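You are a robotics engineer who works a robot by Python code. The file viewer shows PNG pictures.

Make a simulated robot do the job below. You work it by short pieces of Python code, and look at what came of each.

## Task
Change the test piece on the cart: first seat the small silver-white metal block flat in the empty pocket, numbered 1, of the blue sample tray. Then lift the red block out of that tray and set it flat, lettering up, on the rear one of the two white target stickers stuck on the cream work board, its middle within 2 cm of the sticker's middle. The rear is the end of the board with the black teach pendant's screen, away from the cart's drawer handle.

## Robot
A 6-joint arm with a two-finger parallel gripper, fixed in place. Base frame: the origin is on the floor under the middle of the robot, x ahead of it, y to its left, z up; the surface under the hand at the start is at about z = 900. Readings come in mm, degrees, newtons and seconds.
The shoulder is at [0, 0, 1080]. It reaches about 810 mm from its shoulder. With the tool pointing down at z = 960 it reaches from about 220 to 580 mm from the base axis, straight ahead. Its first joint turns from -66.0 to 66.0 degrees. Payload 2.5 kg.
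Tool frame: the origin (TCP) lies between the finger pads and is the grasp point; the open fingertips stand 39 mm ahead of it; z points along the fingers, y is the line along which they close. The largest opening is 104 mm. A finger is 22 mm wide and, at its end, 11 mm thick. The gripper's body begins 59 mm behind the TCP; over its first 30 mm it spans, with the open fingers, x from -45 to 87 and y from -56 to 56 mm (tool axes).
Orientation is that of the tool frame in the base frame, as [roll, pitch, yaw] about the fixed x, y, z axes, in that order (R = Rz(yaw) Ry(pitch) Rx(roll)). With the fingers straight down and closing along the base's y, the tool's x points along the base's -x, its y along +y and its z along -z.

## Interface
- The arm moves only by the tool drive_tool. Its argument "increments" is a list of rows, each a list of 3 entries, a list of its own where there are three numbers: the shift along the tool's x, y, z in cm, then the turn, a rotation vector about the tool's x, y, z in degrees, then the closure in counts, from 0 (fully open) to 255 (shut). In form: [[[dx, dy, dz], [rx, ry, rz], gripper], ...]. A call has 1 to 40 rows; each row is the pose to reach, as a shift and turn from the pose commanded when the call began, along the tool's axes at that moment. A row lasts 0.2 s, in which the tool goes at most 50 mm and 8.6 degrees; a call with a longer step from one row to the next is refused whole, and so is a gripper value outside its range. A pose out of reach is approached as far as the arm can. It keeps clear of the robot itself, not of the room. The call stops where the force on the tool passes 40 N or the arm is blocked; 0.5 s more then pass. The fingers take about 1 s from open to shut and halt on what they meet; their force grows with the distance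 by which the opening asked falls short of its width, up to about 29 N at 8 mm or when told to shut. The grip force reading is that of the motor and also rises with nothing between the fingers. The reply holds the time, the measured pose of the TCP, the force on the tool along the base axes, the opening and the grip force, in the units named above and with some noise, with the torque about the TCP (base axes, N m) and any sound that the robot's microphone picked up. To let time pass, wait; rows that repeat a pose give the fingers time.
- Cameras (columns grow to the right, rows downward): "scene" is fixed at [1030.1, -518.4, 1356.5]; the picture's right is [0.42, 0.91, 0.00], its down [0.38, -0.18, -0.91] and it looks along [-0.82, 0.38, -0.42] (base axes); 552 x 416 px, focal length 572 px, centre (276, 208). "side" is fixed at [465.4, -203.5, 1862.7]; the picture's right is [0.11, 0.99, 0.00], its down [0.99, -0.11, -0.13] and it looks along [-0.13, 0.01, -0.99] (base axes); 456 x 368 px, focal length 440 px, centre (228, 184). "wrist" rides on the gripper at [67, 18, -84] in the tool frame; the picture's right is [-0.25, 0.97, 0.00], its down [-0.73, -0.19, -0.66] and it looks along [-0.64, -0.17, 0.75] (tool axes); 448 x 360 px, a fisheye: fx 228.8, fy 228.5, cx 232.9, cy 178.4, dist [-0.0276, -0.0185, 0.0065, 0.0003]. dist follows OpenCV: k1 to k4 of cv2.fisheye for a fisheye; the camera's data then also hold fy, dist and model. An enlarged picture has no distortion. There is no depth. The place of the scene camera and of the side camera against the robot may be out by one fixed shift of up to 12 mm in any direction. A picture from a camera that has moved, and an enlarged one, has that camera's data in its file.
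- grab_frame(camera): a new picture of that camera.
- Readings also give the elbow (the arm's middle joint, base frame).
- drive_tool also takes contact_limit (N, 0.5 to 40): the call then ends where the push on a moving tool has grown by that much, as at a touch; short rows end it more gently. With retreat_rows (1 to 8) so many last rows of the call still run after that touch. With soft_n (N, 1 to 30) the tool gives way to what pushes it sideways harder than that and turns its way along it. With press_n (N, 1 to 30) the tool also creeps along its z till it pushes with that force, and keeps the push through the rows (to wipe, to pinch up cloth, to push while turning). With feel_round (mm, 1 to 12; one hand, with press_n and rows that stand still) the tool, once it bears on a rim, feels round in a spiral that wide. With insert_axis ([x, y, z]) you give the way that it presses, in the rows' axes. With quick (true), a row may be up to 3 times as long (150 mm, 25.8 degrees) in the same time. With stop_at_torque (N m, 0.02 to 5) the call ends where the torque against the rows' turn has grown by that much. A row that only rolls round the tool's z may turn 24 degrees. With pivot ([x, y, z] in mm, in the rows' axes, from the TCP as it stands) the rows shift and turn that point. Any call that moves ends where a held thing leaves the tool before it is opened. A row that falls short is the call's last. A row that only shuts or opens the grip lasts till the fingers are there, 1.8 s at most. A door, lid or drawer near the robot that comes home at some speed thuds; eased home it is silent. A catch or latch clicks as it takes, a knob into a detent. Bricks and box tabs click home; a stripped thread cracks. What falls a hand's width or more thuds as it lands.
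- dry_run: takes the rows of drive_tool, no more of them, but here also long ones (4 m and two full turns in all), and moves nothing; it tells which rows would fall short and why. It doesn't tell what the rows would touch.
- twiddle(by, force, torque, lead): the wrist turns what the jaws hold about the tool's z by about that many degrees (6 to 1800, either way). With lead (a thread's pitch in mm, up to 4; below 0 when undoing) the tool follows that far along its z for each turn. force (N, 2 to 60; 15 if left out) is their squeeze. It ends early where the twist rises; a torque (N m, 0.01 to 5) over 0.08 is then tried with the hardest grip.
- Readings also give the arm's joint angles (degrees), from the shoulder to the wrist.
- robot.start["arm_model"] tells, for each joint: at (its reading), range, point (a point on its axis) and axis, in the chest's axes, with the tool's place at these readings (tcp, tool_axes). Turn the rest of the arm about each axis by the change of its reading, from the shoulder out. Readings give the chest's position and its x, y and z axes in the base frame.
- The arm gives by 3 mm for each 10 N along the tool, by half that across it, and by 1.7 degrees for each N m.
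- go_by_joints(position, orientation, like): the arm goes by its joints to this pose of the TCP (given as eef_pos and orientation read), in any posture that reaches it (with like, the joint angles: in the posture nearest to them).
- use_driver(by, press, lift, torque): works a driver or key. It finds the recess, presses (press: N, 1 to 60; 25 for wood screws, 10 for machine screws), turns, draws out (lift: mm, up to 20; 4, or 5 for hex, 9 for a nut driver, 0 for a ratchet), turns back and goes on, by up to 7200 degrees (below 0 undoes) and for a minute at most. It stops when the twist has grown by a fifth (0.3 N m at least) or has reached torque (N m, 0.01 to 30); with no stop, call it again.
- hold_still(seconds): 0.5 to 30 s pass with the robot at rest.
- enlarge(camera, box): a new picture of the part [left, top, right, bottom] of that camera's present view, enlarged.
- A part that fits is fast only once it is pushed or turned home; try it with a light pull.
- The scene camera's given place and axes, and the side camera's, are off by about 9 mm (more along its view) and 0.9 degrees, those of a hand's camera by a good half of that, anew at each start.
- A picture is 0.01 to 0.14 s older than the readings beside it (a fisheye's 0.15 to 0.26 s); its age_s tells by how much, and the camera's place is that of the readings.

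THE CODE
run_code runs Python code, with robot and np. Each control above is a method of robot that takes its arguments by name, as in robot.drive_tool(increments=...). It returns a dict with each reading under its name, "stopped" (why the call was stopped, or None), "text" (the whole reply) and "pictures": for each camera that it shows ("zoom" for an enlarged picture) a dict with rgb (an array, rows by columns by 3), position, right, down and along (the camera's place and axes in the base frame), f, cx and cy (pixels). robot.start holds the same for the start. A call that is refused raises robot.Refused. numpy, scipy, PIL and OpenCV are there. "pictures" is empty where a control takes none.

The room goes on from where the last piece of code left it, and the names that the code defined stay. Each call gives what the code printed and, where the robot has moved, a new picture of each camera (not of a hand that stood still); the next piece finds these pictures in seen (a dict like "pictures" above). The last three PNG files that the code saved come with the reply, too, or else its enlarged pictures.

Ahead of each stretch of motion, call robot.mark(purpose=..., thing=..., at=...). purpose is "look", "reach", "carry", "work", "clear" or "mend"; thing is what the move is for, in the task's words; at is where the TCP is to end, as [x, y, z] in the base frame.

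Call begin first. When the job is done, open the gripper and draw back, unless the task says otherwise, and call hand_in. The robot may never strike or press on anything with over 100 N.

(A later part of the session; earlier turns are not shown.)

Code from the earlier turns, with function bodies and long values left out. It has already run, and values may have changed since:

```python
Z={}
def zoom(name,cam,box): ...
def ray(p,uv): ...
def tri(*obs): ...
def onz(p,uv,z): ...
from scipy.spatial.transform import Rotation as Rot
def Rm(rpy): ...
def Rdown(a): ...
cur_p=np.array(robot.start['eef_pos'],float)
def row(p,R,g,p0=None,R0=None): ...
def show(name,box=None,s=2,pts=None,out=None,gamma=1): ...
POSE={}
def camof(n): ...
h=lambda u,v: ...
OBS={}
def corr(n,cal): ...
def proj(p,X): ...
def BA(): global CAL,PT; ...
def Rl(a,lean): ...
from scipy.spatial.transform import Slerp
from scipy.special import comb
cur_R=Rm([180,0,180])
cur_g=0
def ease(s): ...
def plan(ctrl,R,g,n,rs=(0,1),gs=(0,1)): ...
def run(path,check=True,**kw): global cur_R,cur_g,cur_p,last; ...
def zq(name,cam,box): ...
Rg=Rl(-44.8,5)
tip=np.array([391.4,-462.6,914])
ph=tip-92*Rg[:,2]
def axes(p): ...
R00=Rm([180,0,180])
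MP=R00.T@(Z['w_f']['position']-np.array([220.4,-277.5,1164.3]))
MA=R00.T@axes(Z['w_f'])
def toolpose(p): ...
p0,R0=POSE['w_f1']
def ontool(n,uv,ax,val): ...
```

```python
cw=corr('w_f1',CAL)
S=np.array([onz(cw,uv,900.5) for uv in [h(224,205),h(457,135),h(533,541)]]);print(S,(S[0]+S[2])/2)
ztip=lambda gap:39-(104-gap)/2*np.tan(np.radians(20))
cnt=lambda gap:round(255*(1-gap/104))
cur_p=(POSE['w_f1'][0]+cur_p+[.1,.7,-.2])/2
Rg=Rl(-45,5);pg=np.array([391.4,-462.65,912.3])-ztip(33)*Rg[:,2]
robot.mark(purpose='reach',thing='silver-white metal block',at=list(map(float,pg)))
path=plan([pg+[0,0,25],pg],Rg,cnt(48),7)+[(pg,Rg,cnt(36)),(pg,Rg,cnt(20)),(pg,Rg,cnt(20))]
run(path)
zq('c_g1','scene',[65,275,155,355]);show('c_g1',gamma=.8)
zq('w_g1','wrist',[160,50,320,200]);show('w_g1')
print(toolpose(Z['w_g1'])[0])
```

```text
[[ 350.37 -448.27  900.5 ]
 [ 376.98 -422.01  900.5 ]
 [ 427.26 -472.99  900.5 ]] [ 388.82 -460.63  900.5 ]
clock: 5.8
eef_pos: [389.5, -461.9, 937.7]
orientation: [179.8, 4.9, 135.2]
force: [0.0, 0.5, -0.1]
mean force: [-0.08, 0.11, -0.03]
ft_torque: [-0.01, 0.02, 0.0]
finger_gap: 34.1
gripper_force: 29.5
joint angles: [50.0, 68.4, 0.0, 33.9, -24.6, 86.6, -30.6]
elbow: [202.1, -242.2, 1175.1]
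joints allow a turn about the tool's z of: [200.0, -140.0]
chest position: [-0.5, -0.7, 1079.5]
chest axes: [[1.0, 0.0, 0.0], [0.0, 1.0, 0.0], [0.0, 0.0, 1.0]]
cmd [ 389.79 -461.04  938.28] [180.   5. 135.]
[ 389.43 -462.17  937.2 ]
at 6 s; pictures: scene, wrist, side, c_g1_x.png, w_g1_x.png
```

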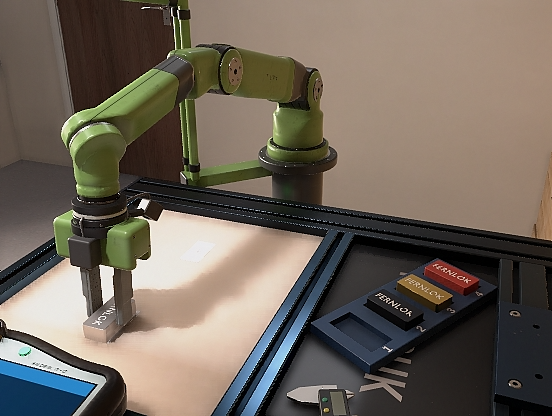

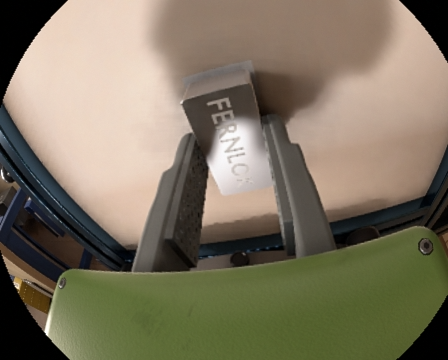

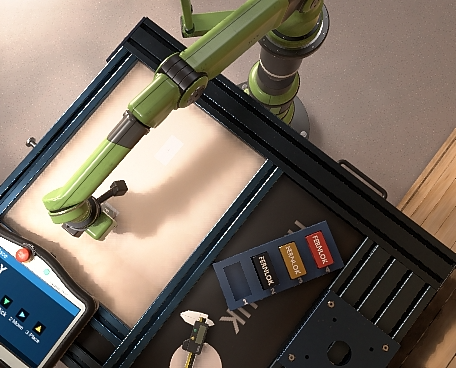

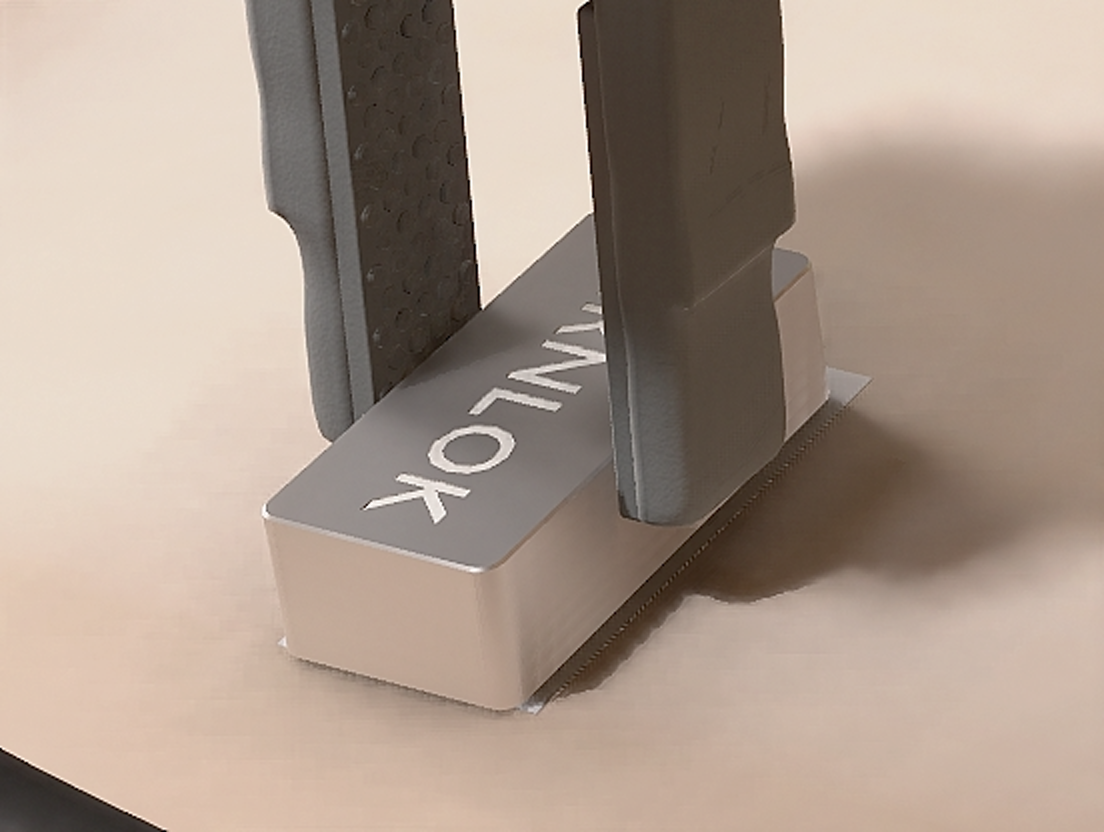

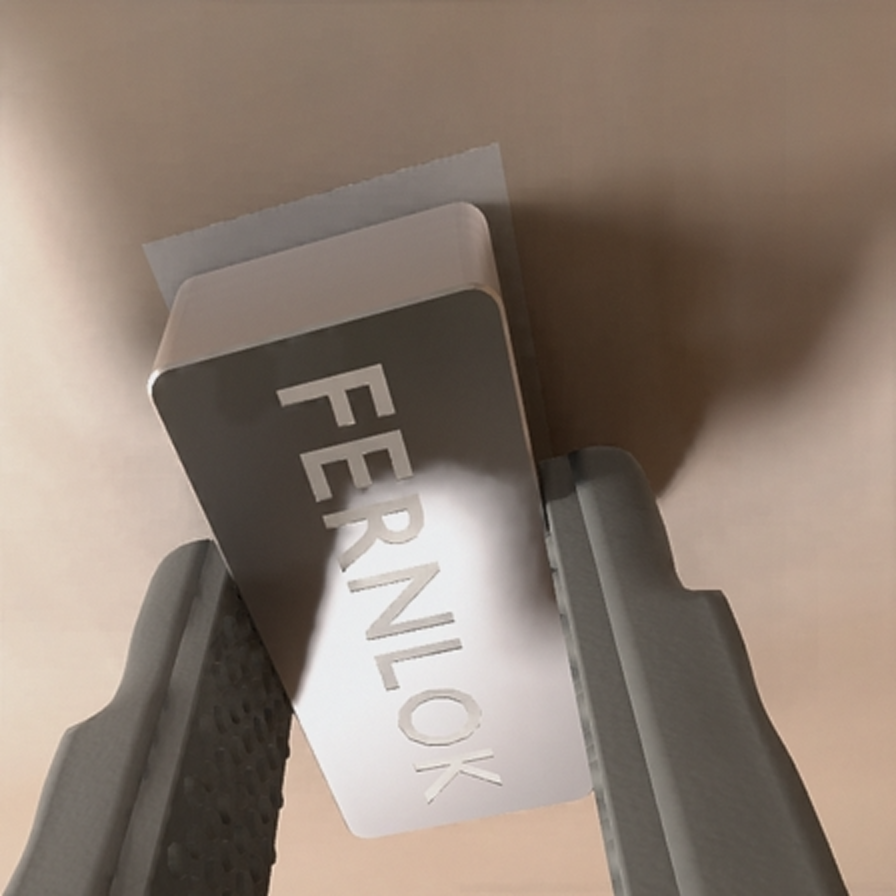

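```python
for n in ['c_g1','w_g1']: POSE[n]=toolpose(Z['w_g1'])
cw=corr('w_g1',CAL)
Q=np.array([onz(cw,uv,921.3) for uv in [h(143,374),h(498,281),h(599,794),h(356,842)]]);print(Q,Q.mean(0))
p0,R0=POSE['w_g1'];OFF=R0.T@(Q.mean(0)-p0);print('block top centre in tool',OFF)
cur_p=(cur_p+p0)/2
Rp=Rl(14.1,5);pk=np.array([550.7,-184.7,924.8])
pp=pk-Rp@OFF;print(pp)
robot.mark(purpose='carry',thing='silver-white metal block',at=list(map(float,pp)))
ph=pp+[0,0,26]
path=plan([cur_p+[0,0,55],cur_p+[0,30,80],ph+[-25,-25,55],ph+[0,0,35],ph],Rp,cur_g,18,rs=(.08,.88))
print(np.array([w[0] for w in path]))
if run(path):
    zq('c_p1','scene',[305,270,415,378]);show('c_p1',gamma=.7)
    zq('w_p1','wrist',[160,30,320,200]);show('w_p1',gamma=.7)
    for n in ['c_p1','w_p1']: POSE[n]=toolpose(Z['w_p1'])
    print(POSE['w_p1'][0])
```

```text
[[ 354.72 -449.81  921.3 ]
 [ 378.28 -426.64  921.3 ]
 [ 426.58 -474.82  921.3 ]
 [ 403.46 -498.9   921.3 ]] [ 390.76 -462.54  921.3 ]
block top centre in tool [ 0.17  0.63 15.94]
[ 549.67 -185.61  940.7 ]
[[ 389.61 -461.57  940.55]
 [ 389.71 -460.95  948.88]
 [ 390.73 -457.42  961.96]
 [ 394.87 -446.92  976.44]
 [ 403.08 -429.18  988.06]
 [ 414.4  -406.82  996.38]
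 [ 427.93 -381.57 1002.21]
 [ 443.01 -354.56 1006.07]
 [ 459.05 -326.79 1008.25]
 [ 475.46 -299.16 1008.91]
 [ 491.7  -272.56 1008.11]
 [ 507.19 -247.86 1005.82]
 [ 521.38 -225.9  1001.93]
 [ 533.64 -207.57  996.14]
 [ 543.13 -194.06  987.92]
 [ 548.36 -187.15  977.6 ]
 [ 549.6  -185.69  969.51]
 [ 549.67 -185.61  966.7 ]]
clock: 9.7
eef_pos: [548.4, -185.2, 967.3]
orientation: [179.8, 5.0, -165.9]
force: [-0.5, 0.0, -1.4]
ft_torque: [0.01, -0.01, -0.01]
finger_gap: 34.1
gripper_force: 29.4
joint angles: [19.7, 59.7, 0.0, 46.2, -20.7, 83.1, -58.7]
elbow: [283.6, -101.6, 1222.4]
joints allow a turn about the tool's z of: [230.0, -110.0]
chest position: [-0.5, -0.7, 1079.5]
chest axes: [[1.0, 0.0, 0.0], [0.0, 1.0, 0.0], [0.0, 0.0, 1.0]]
cmd [ 549.67 -185.61  966.7 ] [ 180.     5.  -165.9]
[ 550.63 -187.07  967.31]
at 10 s; pictures: scene, wrist, side, c_p1_x.png, w_p1_x.png
```

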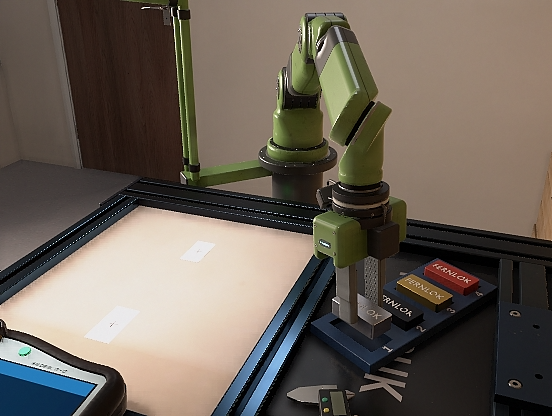

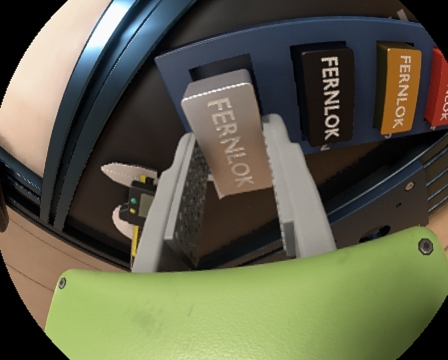

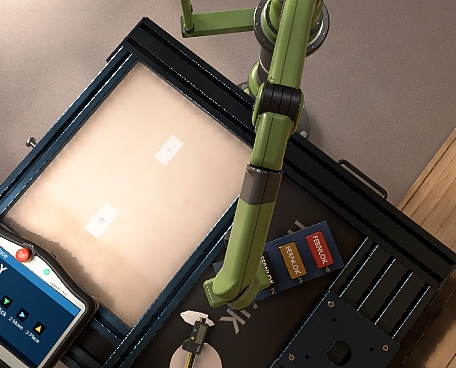

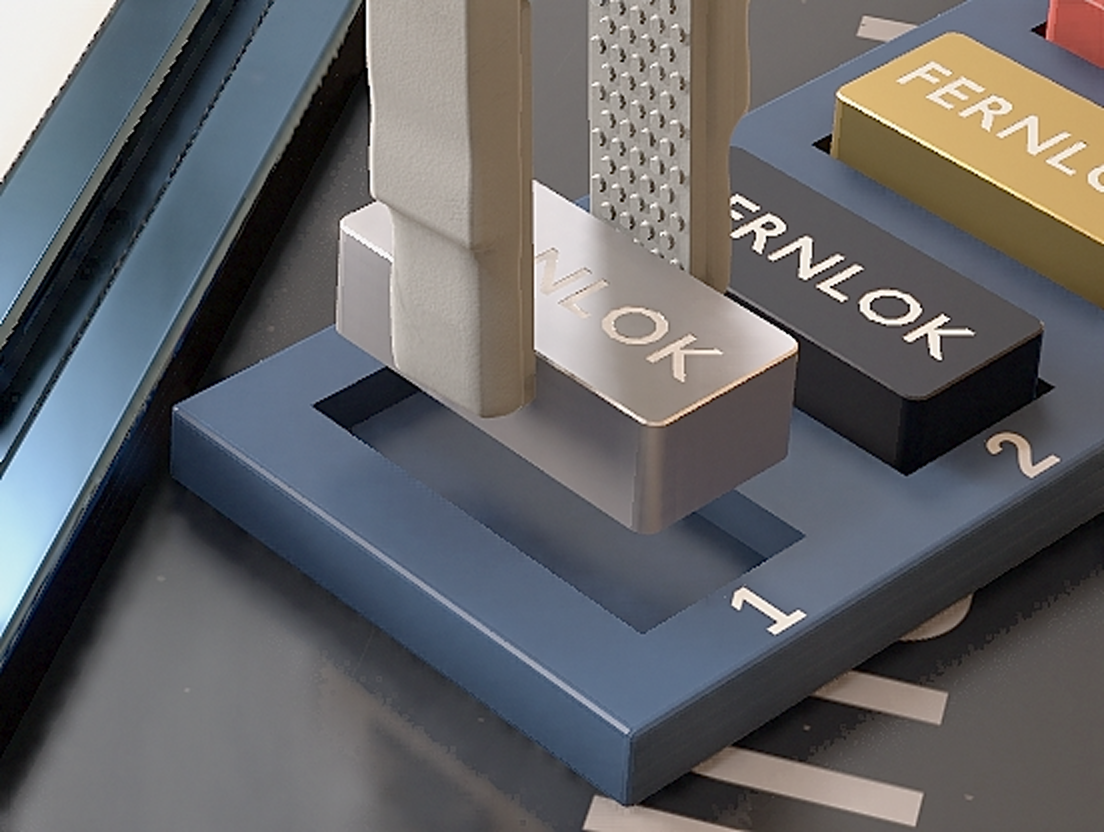

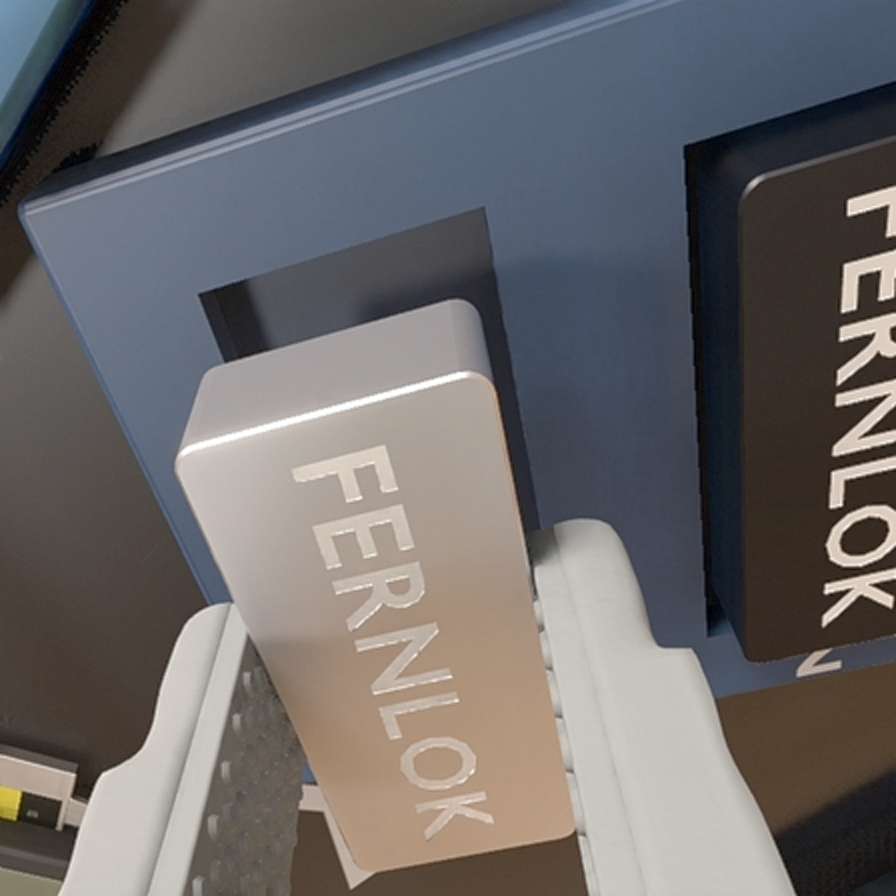

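```python
cw=corr('w_p1',CAL);cc=corr('c_p1',CAL);c0=corr('c_pocket',CAL)
a0=tri((cw,h(199,294)),(cc,h(312,405)));a1=tri((cw,h(485,207)),(c0,(224,84)));print(a0,a1,PT['pk0'],PT['pk1'])
print(tri((cw,h(20,210)),(cc,h(173,408))),PT['tray0'])
b=[tri((cw,u),(cc,v)) for u,v in [(h(171,452),h(335,221)),(h(492,366),h(805,346)),(h(358,877),h(652,430))]]
for x in b: print(x)
zr=(a0[0][2]+a1[0][2])/2;zb=np.mean([x[0][2] for x in b])
Rz=Rot.from_euler('z',14.1,degrees=True).as_matrix()
loc=lambda X:(np.array(X)-[550.7,-184.7,0])@Rz
print('wrist pocket',loc([onz(cw,uv,zr) for uv in [h(199,294),h(485,207),h(539,525),h(684,145),h(707,637)]]))
print('wrist block',loc([onz(cw,uv,zb) for uv in [h(171,452),h(492,366),h(577,833),h(358,877)]]))
print('scene pocket',loc([onz(cc,uv,zr) for uv in [h(312,405),h(807,537),h(642,635)]]))
print('scene block',loc([onz(cc,uv,zb) for uv in [h(335,221),h(805,346),h(652,430)]]))
zq('s_st2','side',[65,188,141,250]);zq('c_st2','scene',[70,295,155,355]);zq('w_r','wrist',[340,20,448,150])
```

```text
(array([ 519.39, -211.97,  912.72]), [np.float64(0.2), np.float64(0.2)]) (array([ 510.38, -175.79,  912.61]), [np.float64(0.1), np.float64(0.1)]) [ 519.56 -211.83  912.54] [ 510.58 -175.65  912.61]
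(array([ 509.64, -232.42,  911.83]), [np.float64(0.1), np.float64(0.1)]) [ 509.55 -232.39  912.31]
(array([ 522.25, -210.59,  950.45]), [np.float64(0.1), np.float64(0.1)])
(array([ 539.92, -154.98,  915.79]), [np.float64(22.0), np.float64(22.0)])
(array([ 590.39, -194.8 ,  950.72]), [np.float64(0.0), np.float64(0.0)])
wrist pocket [[-37.11 -18.94 912.67]
 [-37.05  18.35 912.67]
 [  7.01  17.79 912.67]
 [-37.16  42.1  912.67]
 [ 35.52  41.93 912.67]]
wrist block [[-29.24 -22.13 938.99]
 [-28.93  15.39 938.99]
 [ 48.78  14.22 938.99]
 [ 49.49 -23.72 938.99]]
scene pocket [[-36.96 -18.66 912.67]
 [ 37.16  18.74 912.67]
 [ 37.12 -19.13 912.67]]
scene block [[-45.93  -6.28 938.99]
 [ 26.05  27.73 938.99]
 [ 25.79  -7.29 938.99]]
at 10 s; pictures: 066_zoom.png, 067_zoom.png, 068_zoom.png
```

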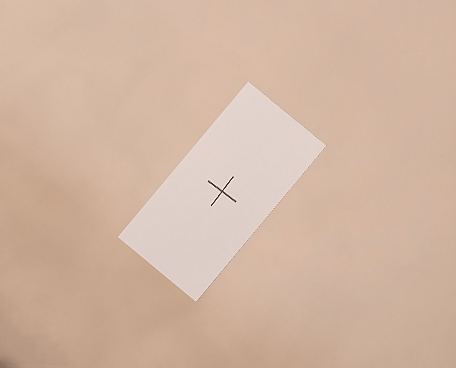

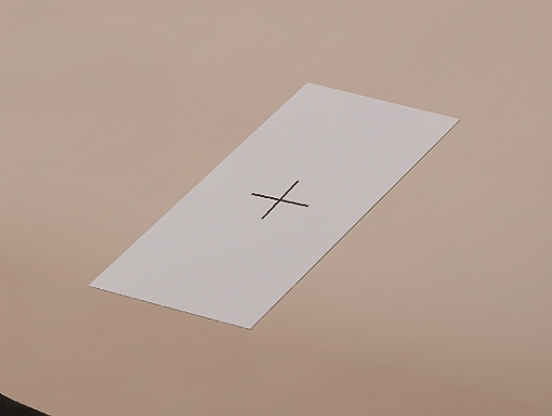

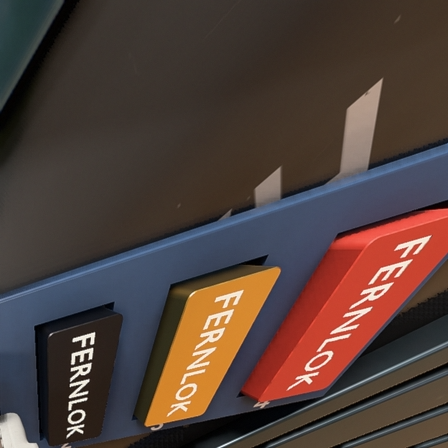

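```python
print(tri((cw,h(577,833)),(cc,h(805,346))))
zb=950.6
Bw=loc([onz(cw,uv,zb) for uv in [h(171,452),h(492,366),h(577,833),h(358,877)]]);print('wrist block',Bw,Bw.mean(0))
print('scene block',loc([onz(cc,uv,zb) for uv in [h(335,221),h(805,346),h(652,430)]]))
ST,e=tri((corr('s_st2',CAL),(222,191)),(corr('c_st2',CAL),(280,199.5)));print(ST,e)
```

```text
(array([ 582.1 , -161.86,  950.44]), [np.float64(0.3), np.float64(0.3)])
wrist block [[-33.89 -18.06 950.6 ]
 [-33.62  15.35 950.6 ]
 [ 35.58  14.31 950.6 ]
 [ 36.21 -19.48 950.6 ]] [  1.07  -1.97 950.6 ]
scene block [[-33.81 -18.41 950.6 ]
 [ 36.17  14.66 950.6 ]
 [ 35.92 -19.39 950.6 ]]
[ 389.33 -460.89  900.26] [np.float64(0.1), np.float64(0.1)]
at 10 s; pictures: none, as the robot has not moved
```

```python
d=Rz@np.array([-1.0,1.7,0]);pp=cur_p+d+[0,0,-26.8];Rp=Rl(14.8,5)
robot.mark(purpose='carry',thing='silver-white metal block',at=list(map(float,pp)))
path=plan([cur_p+d+[0,0,-2],cur_p+d+[0,0,-6],pp],Rp,cur_g,9,rs=(0,.4))
if run(path,contact_limit=4):
    zq('c_p2','scene',[305,285,415,378]);show('c_p2',gamma=.7)
    zq('w_p2','wrist',[160,30,320,200]);show('w_p2',gamma=.7)
    print(toolpose(Z['w_p2'])[0])
```

```text
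clock: 12.1
eef_pos: [549.3, -183.8, 942.2]
orientation: [180.0, 5.0, -165.4]
force: [0.3, -0.2, -0.1]
ft_torque: [-0.01, -0.01, 0.0]
finger_gap: 34.1
gripper_force: 28.3
joint angles: [19.6, 60.8, 0.0, 49.3, -18.7, 77.7, -57.4]
elbow: [283.1, -101.1, 1216.3]
joints allow a turn about the tool's z of: [230.0, -110.0]
chest position: [-0.5, -0.7, 1079.5]
chest axes: [[1.0, 0.0, 0.0], [0.0, 1.0, 0.0], [0.0, 0.0, 1.0]]
cmd [ 548.29 -184.21  939.9 ] [ 180.     5.  -165.2]
[ 551.23 -184.31  941.22]
at 12 s; pictures: scene, wrist, side, c_p2_x.png, w_p2_x.png
```

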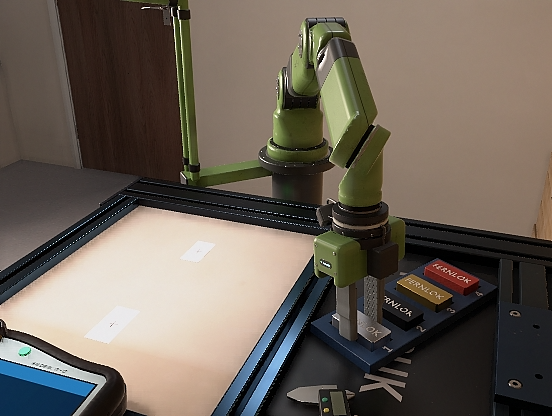

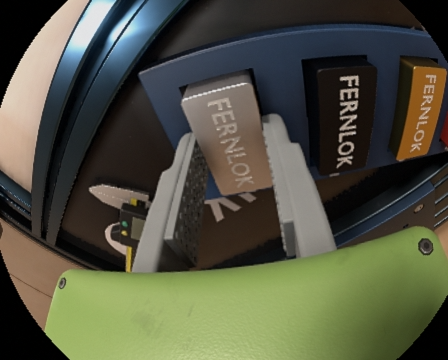

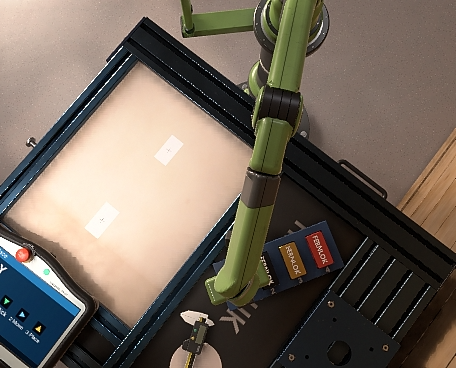

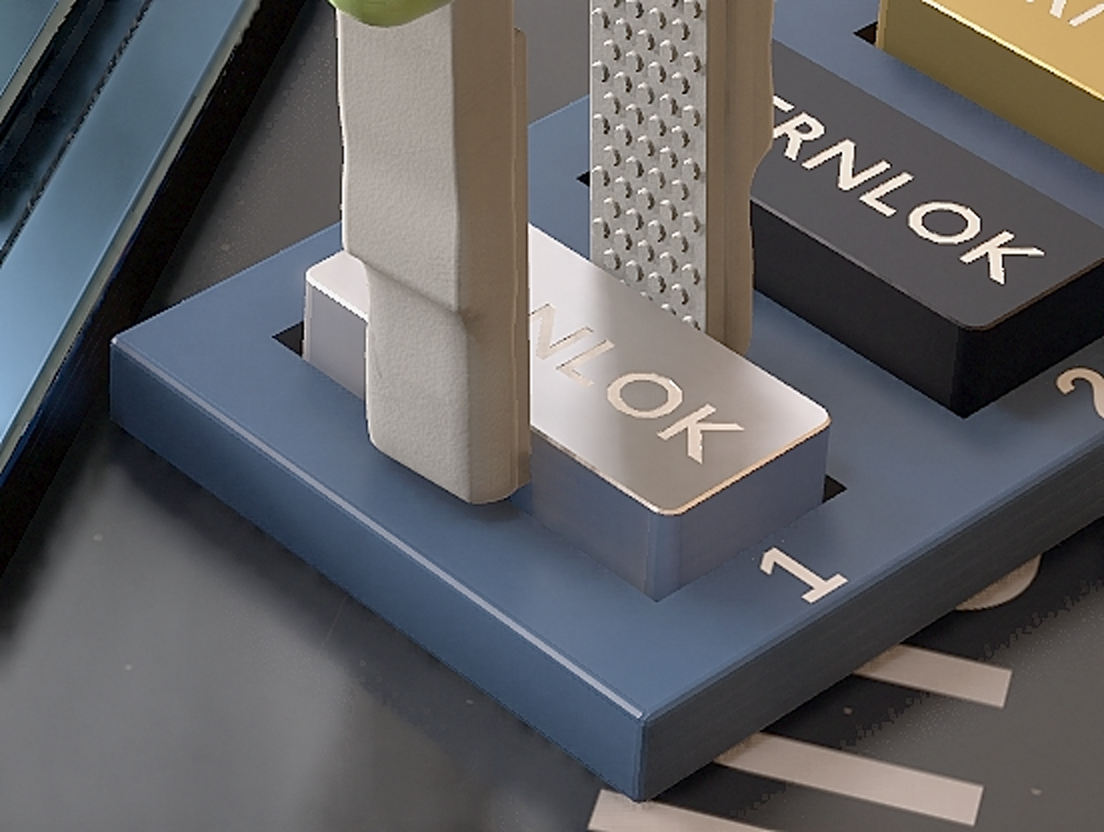

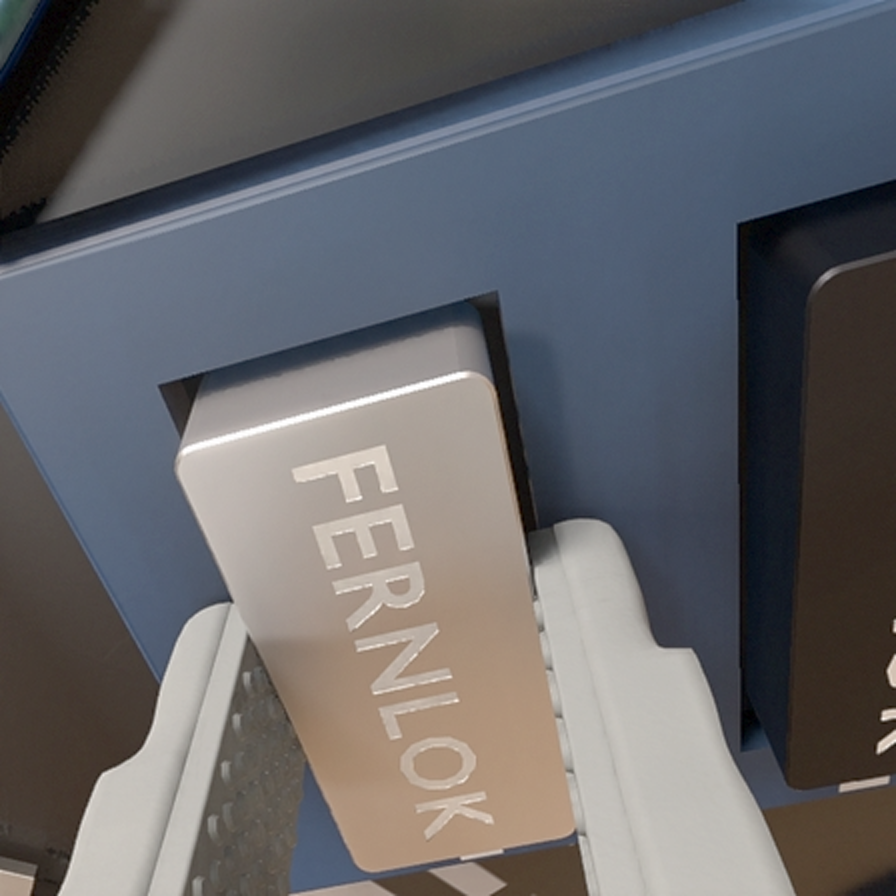

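```python
cw=corr('w_p2',CAL);cc=corr('c_p2',CAL)
for u,v in [(h(171,452),h(301,274)),(h(577,833),h(837,418)),(h(358,877),h(664,520)),(h(158,386),h(271,337))]:
    x,e=tri((cw,u),(cc,v));print(loc(x),e)
Q=np.array([PT[f'red{i}'] for i in range(4)]);print(loc(Q),loc(Q.mean(0)))
show('w_r',pts=proj(corr('w_r',CAL),Q));show('c_red',pts=proj(corr('c_red',CAL),Q))
```

```text
[-33.05 -16.48 924.59] [np.float64(0.8), np.float64(0.8)]
[ 35.83  16.91 924.94] [np.float64(0.4), np.float64(0.4)]
[ 36.32 -16.95 925.09] [np.float64(0.8), np.float64(0.8)]
[-35.85 -18.83 913.16] [np.float64(1.0), np.float64(1.0)]
[[-35.43 168.23 924.74]
 [-35.18 201.46 924.83]
 [ 34.91 201.22 924.88]
 [ 34.91 166.92 924.8 ]] [ -0.2  184.46 924.81]
at 12 s; pictures: w_r_x.png, c_red_x.png
```

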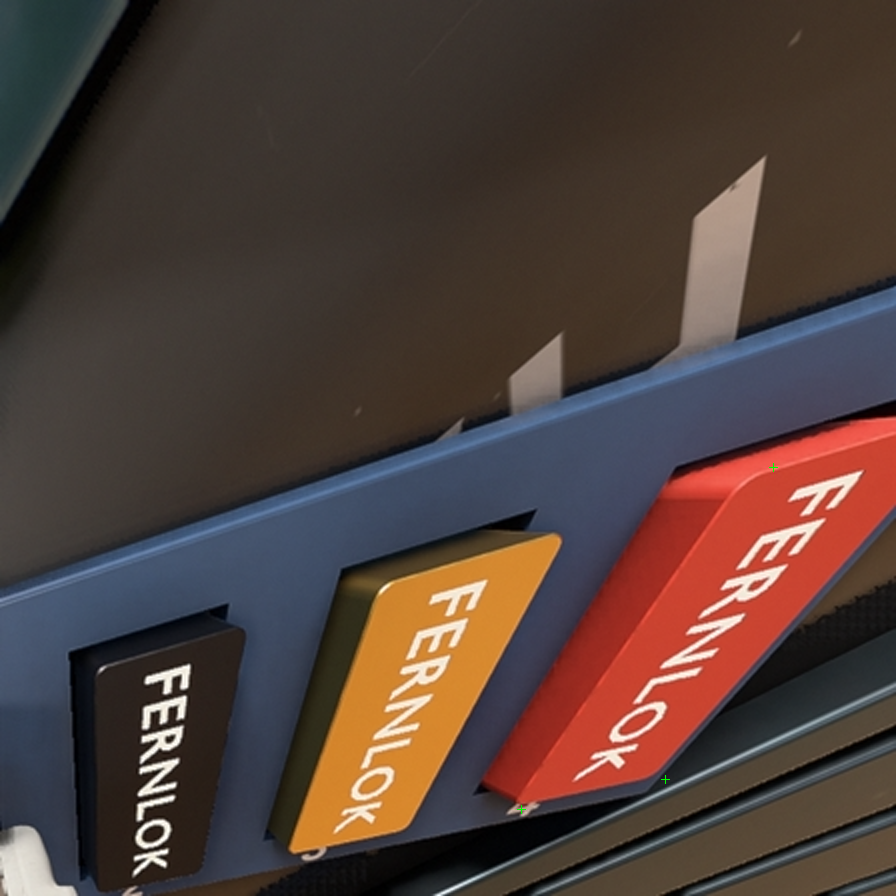

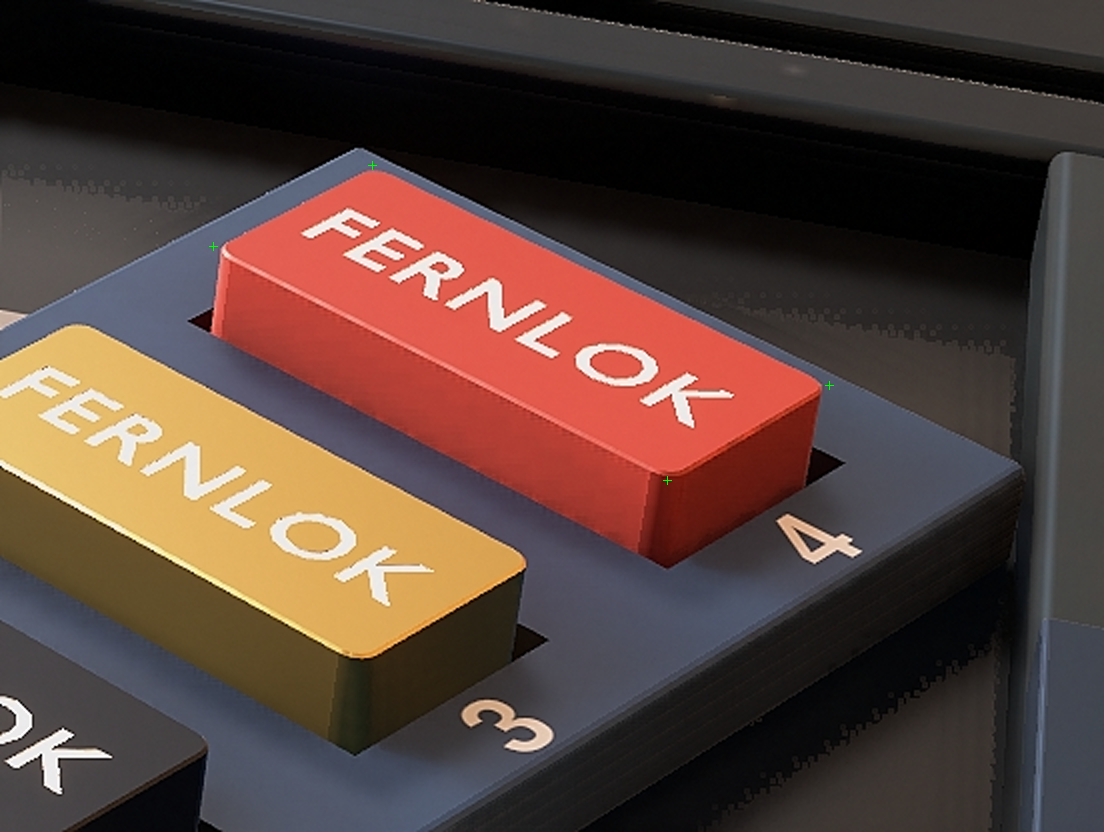

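```python
cur_p=cur_p+[1.3,-.7,.5]
up=cur_p+[0,0,24]
robot.mark(purpose='clear',thing='silver-white metal block',at=list(map(float,up)))
path=[(cur_p.copy(),cur_R,cnt(39))]+[(cur_p+[0,0,z],cur_R,cnt(g)) for z,g in [(4,39),(12,45),(20,45),(24,45)]]
r=run(path)
if r and not r['stopped']:
    red=np.array([550.7,-184.7,917.2])+Rz@np.array([-.2,183.5,0]);Rr=Rl(13.9,5);pr=red-ztip(34)*Rr[:,2]
    robot.mark(purpose='reach',thing='red block',at=list(map(float,pr)))
    path=plan([cur_p+[-5,20,25],pr+[5,-20,50],pr+[0,0,50],pr+[0,0,35],pr],Rr,cur_g,13)
    print(np.array([w[0] for w in path])-pr)
    if run(path):
        zq('c_r1','scene',[400,240,505,320]);show('c_r1',gamma=.7)
        zq('w_r1','wrist',[160,30,320,200]);show('w_r1',gamma=.7)
        print(toolpose(Z['w_r1'])[0])
```

```text
clock: 13.7
eef_pos: [549.3, -183.0, 965.1]
orientation: [180.0, 5.1, -165.4]
force: [0.8, -0.1, 0.6]
ft_torque: [-0.02, 0.02, 0.05]
finger_gap: 44.5
gripper_force: 0.0
joint angles: [19.6, 59.3, 0.0, 47.4, -20.3, 81.9, -58.7]
elbow: [279.5, -104.5, 1224.4]
joints allow a turn about the tool's z of: [230.0, -110.0]
chest position: [-0.5, -0.7, 1079.5]
chest axes: [[1.0, 0.0, 0.0], [0.0, 1.0, 0.0], [0.0, 0.0, 1.0]]
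cmd [ 549.59 -184.91  964.4 ] [ 180.     5.  -165.2]
[[  45.45 -175.37   23.26]
 [  43.44 -167.54   27.95]
 [  39.9  -153.81   32.87]
 [  35.05 -135.13   37.27]
 [  29.24 -112.75   40.9 ]
 [  22.81  -88.04   43.58]
 [  16.17  -62.49   45.03]
 [   9.73  -37.65   44.66]
 [   3.96  -15.4    40.57]
 [   0.53   -2.08   27.39]
 [   0.03   -0.11   12.56]
 [   0.     -0.      3.19]
 [   0.      0.      0.  ]]
clock: 16.7
eef_pos: [502.7, -5.8, 945.0]
orientation: [179.9, 5.1, -165.9]
force: [-0.7, -0.2, 0.2]
ft_torque: [-0.03, 0.0, 0.01]
finger_gap: 44.5
gripper_force: 0.1
joint angles: [1.3, 45.3, 0.0, 81.9, -13.1, 56.0, -31.5]
elbow: [254.7, -4.5, 1292.9]
joints allow a turn about the tool's z of: [200.0, -140.0]
chest position: [-0.5, -0.7, 1079.5]
chest axes: [[1.0, 0.0, 0.0], [0.0, 1.0, 0.0], [0.0, 0.0, 1.0]]
cmd [503.58  -7.33 943.36] [-180.     5.  -166.1]
[503.54  -6.48 943.53]
at 17 s; pictures: scene, wrist, side, c_r1_x.png, w_r1_x.png
```

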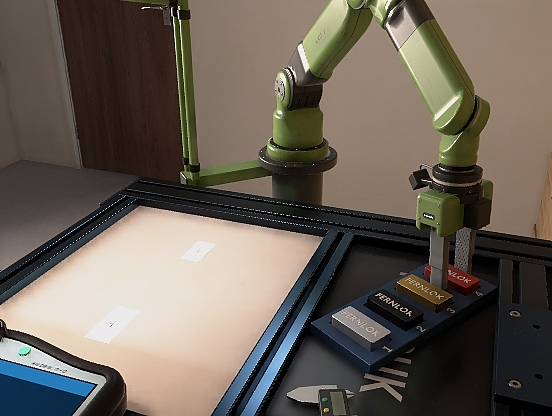

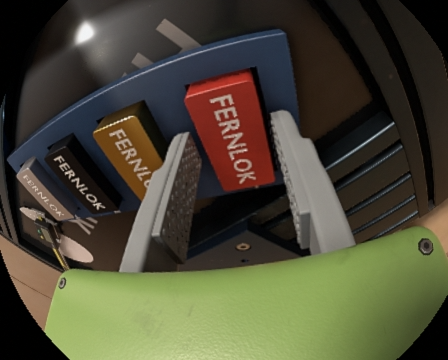

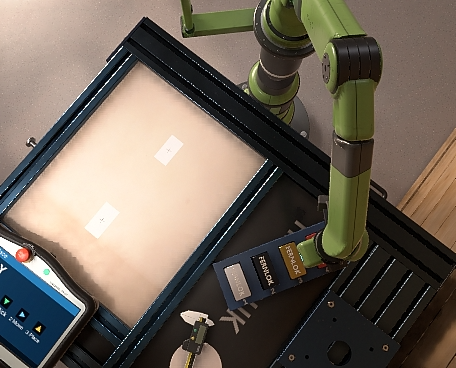

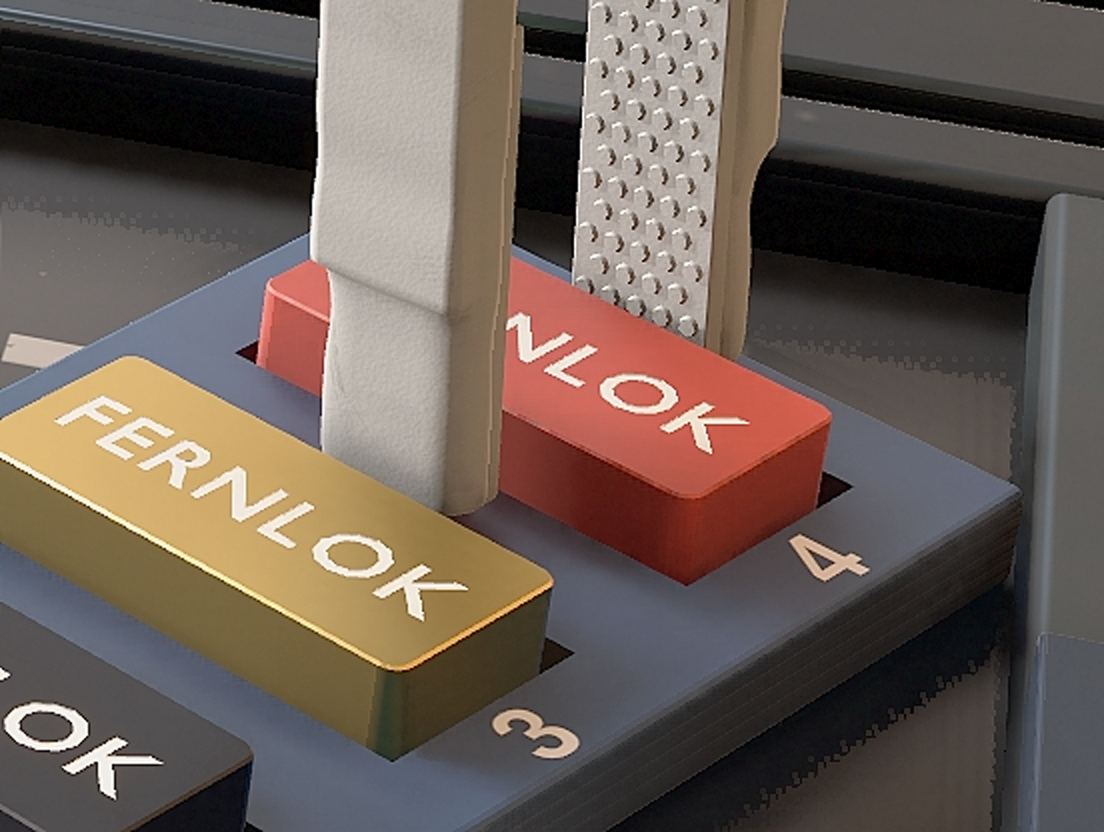

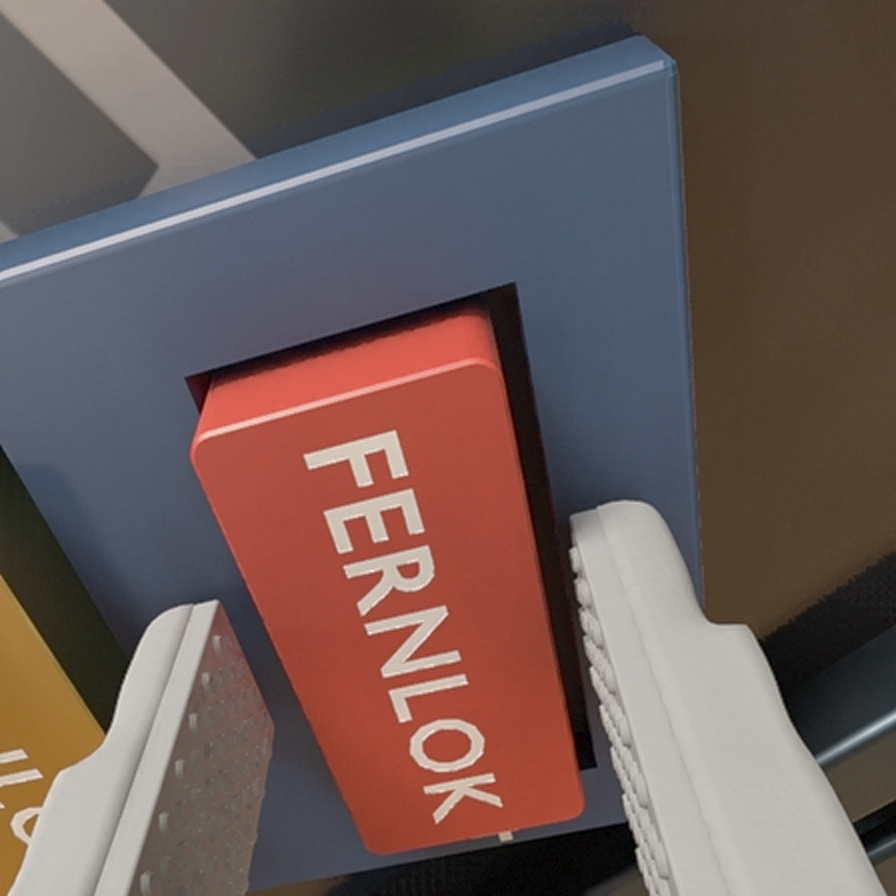

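```python
r=run([(cur_p.copy(),cur_R,cnt(20))]*2,check=False)
if 30<r['finger_gap']<37 and r['gripper_force']>20:
    OFFr=cur_R.T@(np.array([red[0],red[1],924.8])-cur_p)
    Rs=Rl(-45,5);ps=np.array([ST[0],ST[1],921.3])-Rs@OFFr;ph=ps+[0,0,9]
    robot.mark(purpose='carry',thing='red block',at=list(map(float,ps)))
    path=plan([cur_p+[0,0,35],cur_p+[0,0,60],cur_p+[0,-40,85],ph+[50,130,60],ph+[0,5,40],ph],Rs,cur_g,21,rs=(.08,.92))
    print(np.array([w[0] for w in path])-cur_p)
    r=run(path)
    if r and not r['stopped'] and r['finger_gap']>30:
        run(plan([ps+[0,0,-1.2]],Rs,cur_g,4),contact_limit=3)
        zq('c_s1','scene',[65,275,155,355]);show('c_s1',gamma=.8)
        zq('w_s1','wrist',[160,30,320,200]);show('w_s1',gamma=.8)
```

```text
clock: 17.6
eef_pos: [504.6, -6.0, 943.4]
orientation: [179.9, 5.1, -165.9]
force: [-0.8, 1.0, 0.1]
mean force: [-0.47, 0.69, 0.06]
ft_torque: [0.03, -0.06, -0.05]
finger_gap: 33.9
gripper_force: 29.0
joint angles: [1.3, 45.5, 0.0, 81.5, -13.1, 56.2, -31.5]
elbow: [253.6, -5.5, 1289.4]
joints allow a turn about the tool's z of: [200.0, -140.0]
chest position: [-0.5, -0.7, 1079.5]
chest axes: [[1.0, 0.0, 0.0], [0.0, 1.0, 0.0], [0.0, 0.0, 1.0]]
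cmd [503.58  -7.33 943.36] [-180.     5.  -166.1]
[[  -0.     -0.      2.88]
 [  -0.01   -0.17   11.45]
 [  -0.25   -2.39   25.3 ]
 [  -1.92  -13.38   40.65]
 [  -5.77  -34.48   51.19]
 [ -11.2   -61.41   57.6 ]
 [ -17.87  -92.28   61.4 ]
 [ -25.56 -126.06   63.33]
 [ -34.08 -161.86   63.77]
 [ -43.23 -198.82   62.94]
 [ -52.79 -236.08   61.03]
 [ -62.54 -272.79   58.14]
 [ -72.25 -308.09   54.38]
 [ -81.65 -341.17   49.8 ]
 [ -90.51 -371.27   44.47]
 [ -98.55 -397.64   38.39]
 [-105.47 -419.58   31.54]
 [-110.93 -436.35   23.86]
 [-114.46 -447.06   15.54]
 [-115.76 -451.33    8.31]
 [-115.86 -451.94    5.5 ]]
clock: 22.2
eef_pos: [386.2, -459.3, 949.7]
orientation: [179.9, 5.1, 134.9]
force: [0.2, 0.1, -0.9]
ft_torque: [-0.02, -0.01, -0.04]
finger_gap: 33.9
gripper_force: 28.7
joint angles: [50.1, 65.9, 0.0, 36.8, -24.3, 85.8, -30.1]
elbow: [200.1, -239.6, 1190.4]
joints allow a turn about the tool's z of: [200.0, -140.0]
chest position: [-0.5, -0.7, 1079.5]
chest axes: [[1.0, 0.0, 0.0], [0.0, 1.0, 0.0], [0.0, 0.0, 1.0]]
cmd [ 387.72 -459.27  948.86] [180.   5. 135.]
clock: 23.4
eef_pos: [387.5, -459.7, 939.3]
orientation: [179.9, 5.0, 135.0]
force: [0.2, -0.5, 1.4]
ft_torque: [0.03, 0.06, 0.0]
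finger_gap: 33.9
gripper_force: 28.9
joint angles: [50.1, 66.6, 0.0, 37.4, -23.8, 84.2, -29.5]
elbow: [200.0, -241.3, 1188.1]
joints allow a turn about the tool's z of: [200.0, -140.0]
chest position: [-0.5, -0.7, 1079.5]
chest axes: [[1.0, 0.0, 0.0], [0.0, 1.0, 0.0], [0.0, 0.0, 1.0]]
cmd [ 387.72 -459.27  938.66] [180.   5. 135.]
at 23 s; pictures: scene, wrist, side, c_s1_x.png, w_s1_x.png
```

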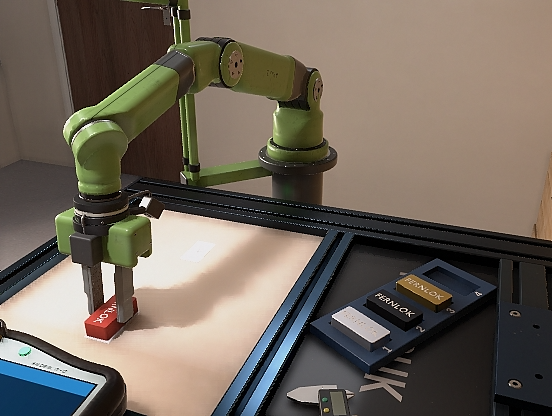

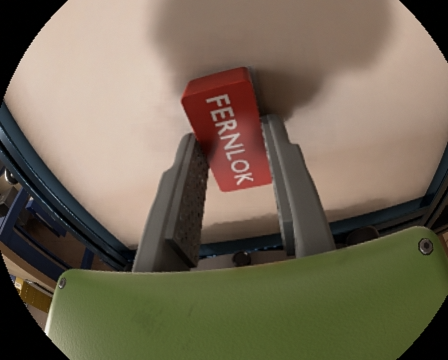

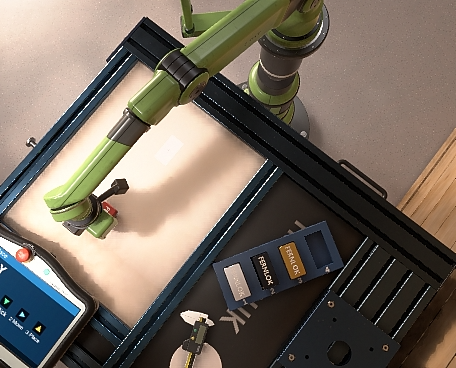

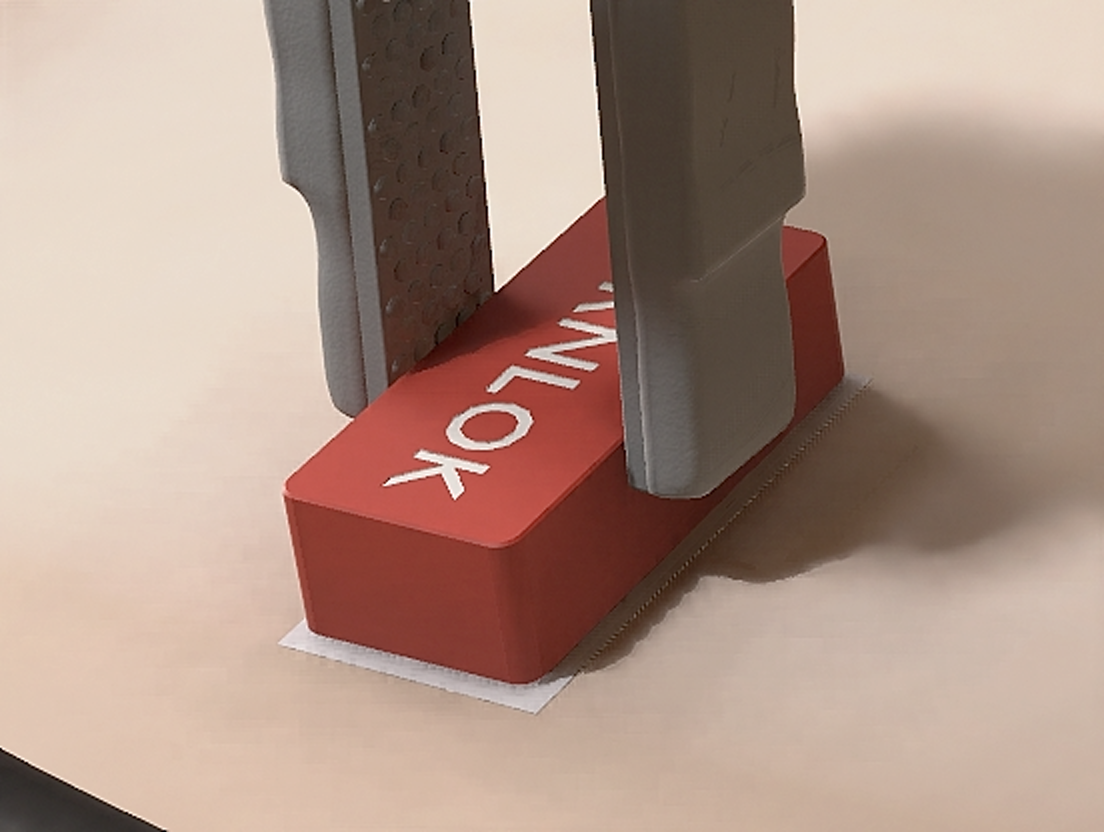

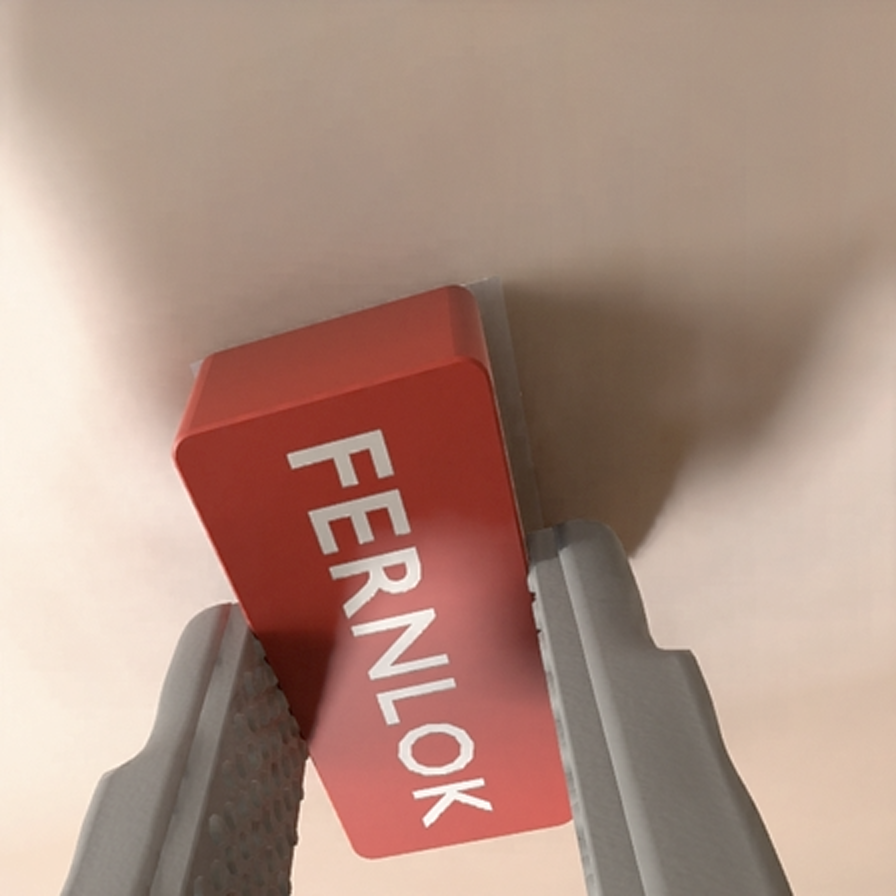

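```python
end=cur_p+[-75,75,135]
robot.mark(purpose='clear',thing='red block',at=list(map(float,end)))
first=[(cur_p.copy(),cur_R,cnt(44))];cur_g=cnt(44)
run(first+plan([cur_p+[0,0,55],end],cur_R,0,9,gs=(.05,.8)))
zq('c_e1','scene',[65,275,155,355]);zq('c_e2','scene',[300,245,510,385]);zq('s_e2','side',[205,205,350,325])
```

```text
clock: 26.3
eef_pos: [311.8, -384.0, 1073.6]
orientation: [-179.7, 4.9, 135.1]
force: [0.6, -0.9, 1.0]
ft_torque: [-0.01, 0.01, 0.0]
finger_gap: 103.5
gripper_force: 0.0
joint angles: [51.0, 34.8, 0.0, 72.4, -22.5, 80.3, -29.0]
elbow: [135.5, -164.6, 1334.9]
joints allow a turn about the tool's z of: [200.0, -140.0]
chest position: [-0.5, -0.7, 1079.5]
chest axes: [[1.0, 0.0, 0.0], [0.0, 1.0, 0.0], [0.0, 0.0, 1.0]]
cmd [ 312.72 -384.27 1073.66] [180.   5. 135.]
at 26 s; pictures: scene, wrist, side, 091_zoom.png, 092_zoom.png, 093_zoom.png
```

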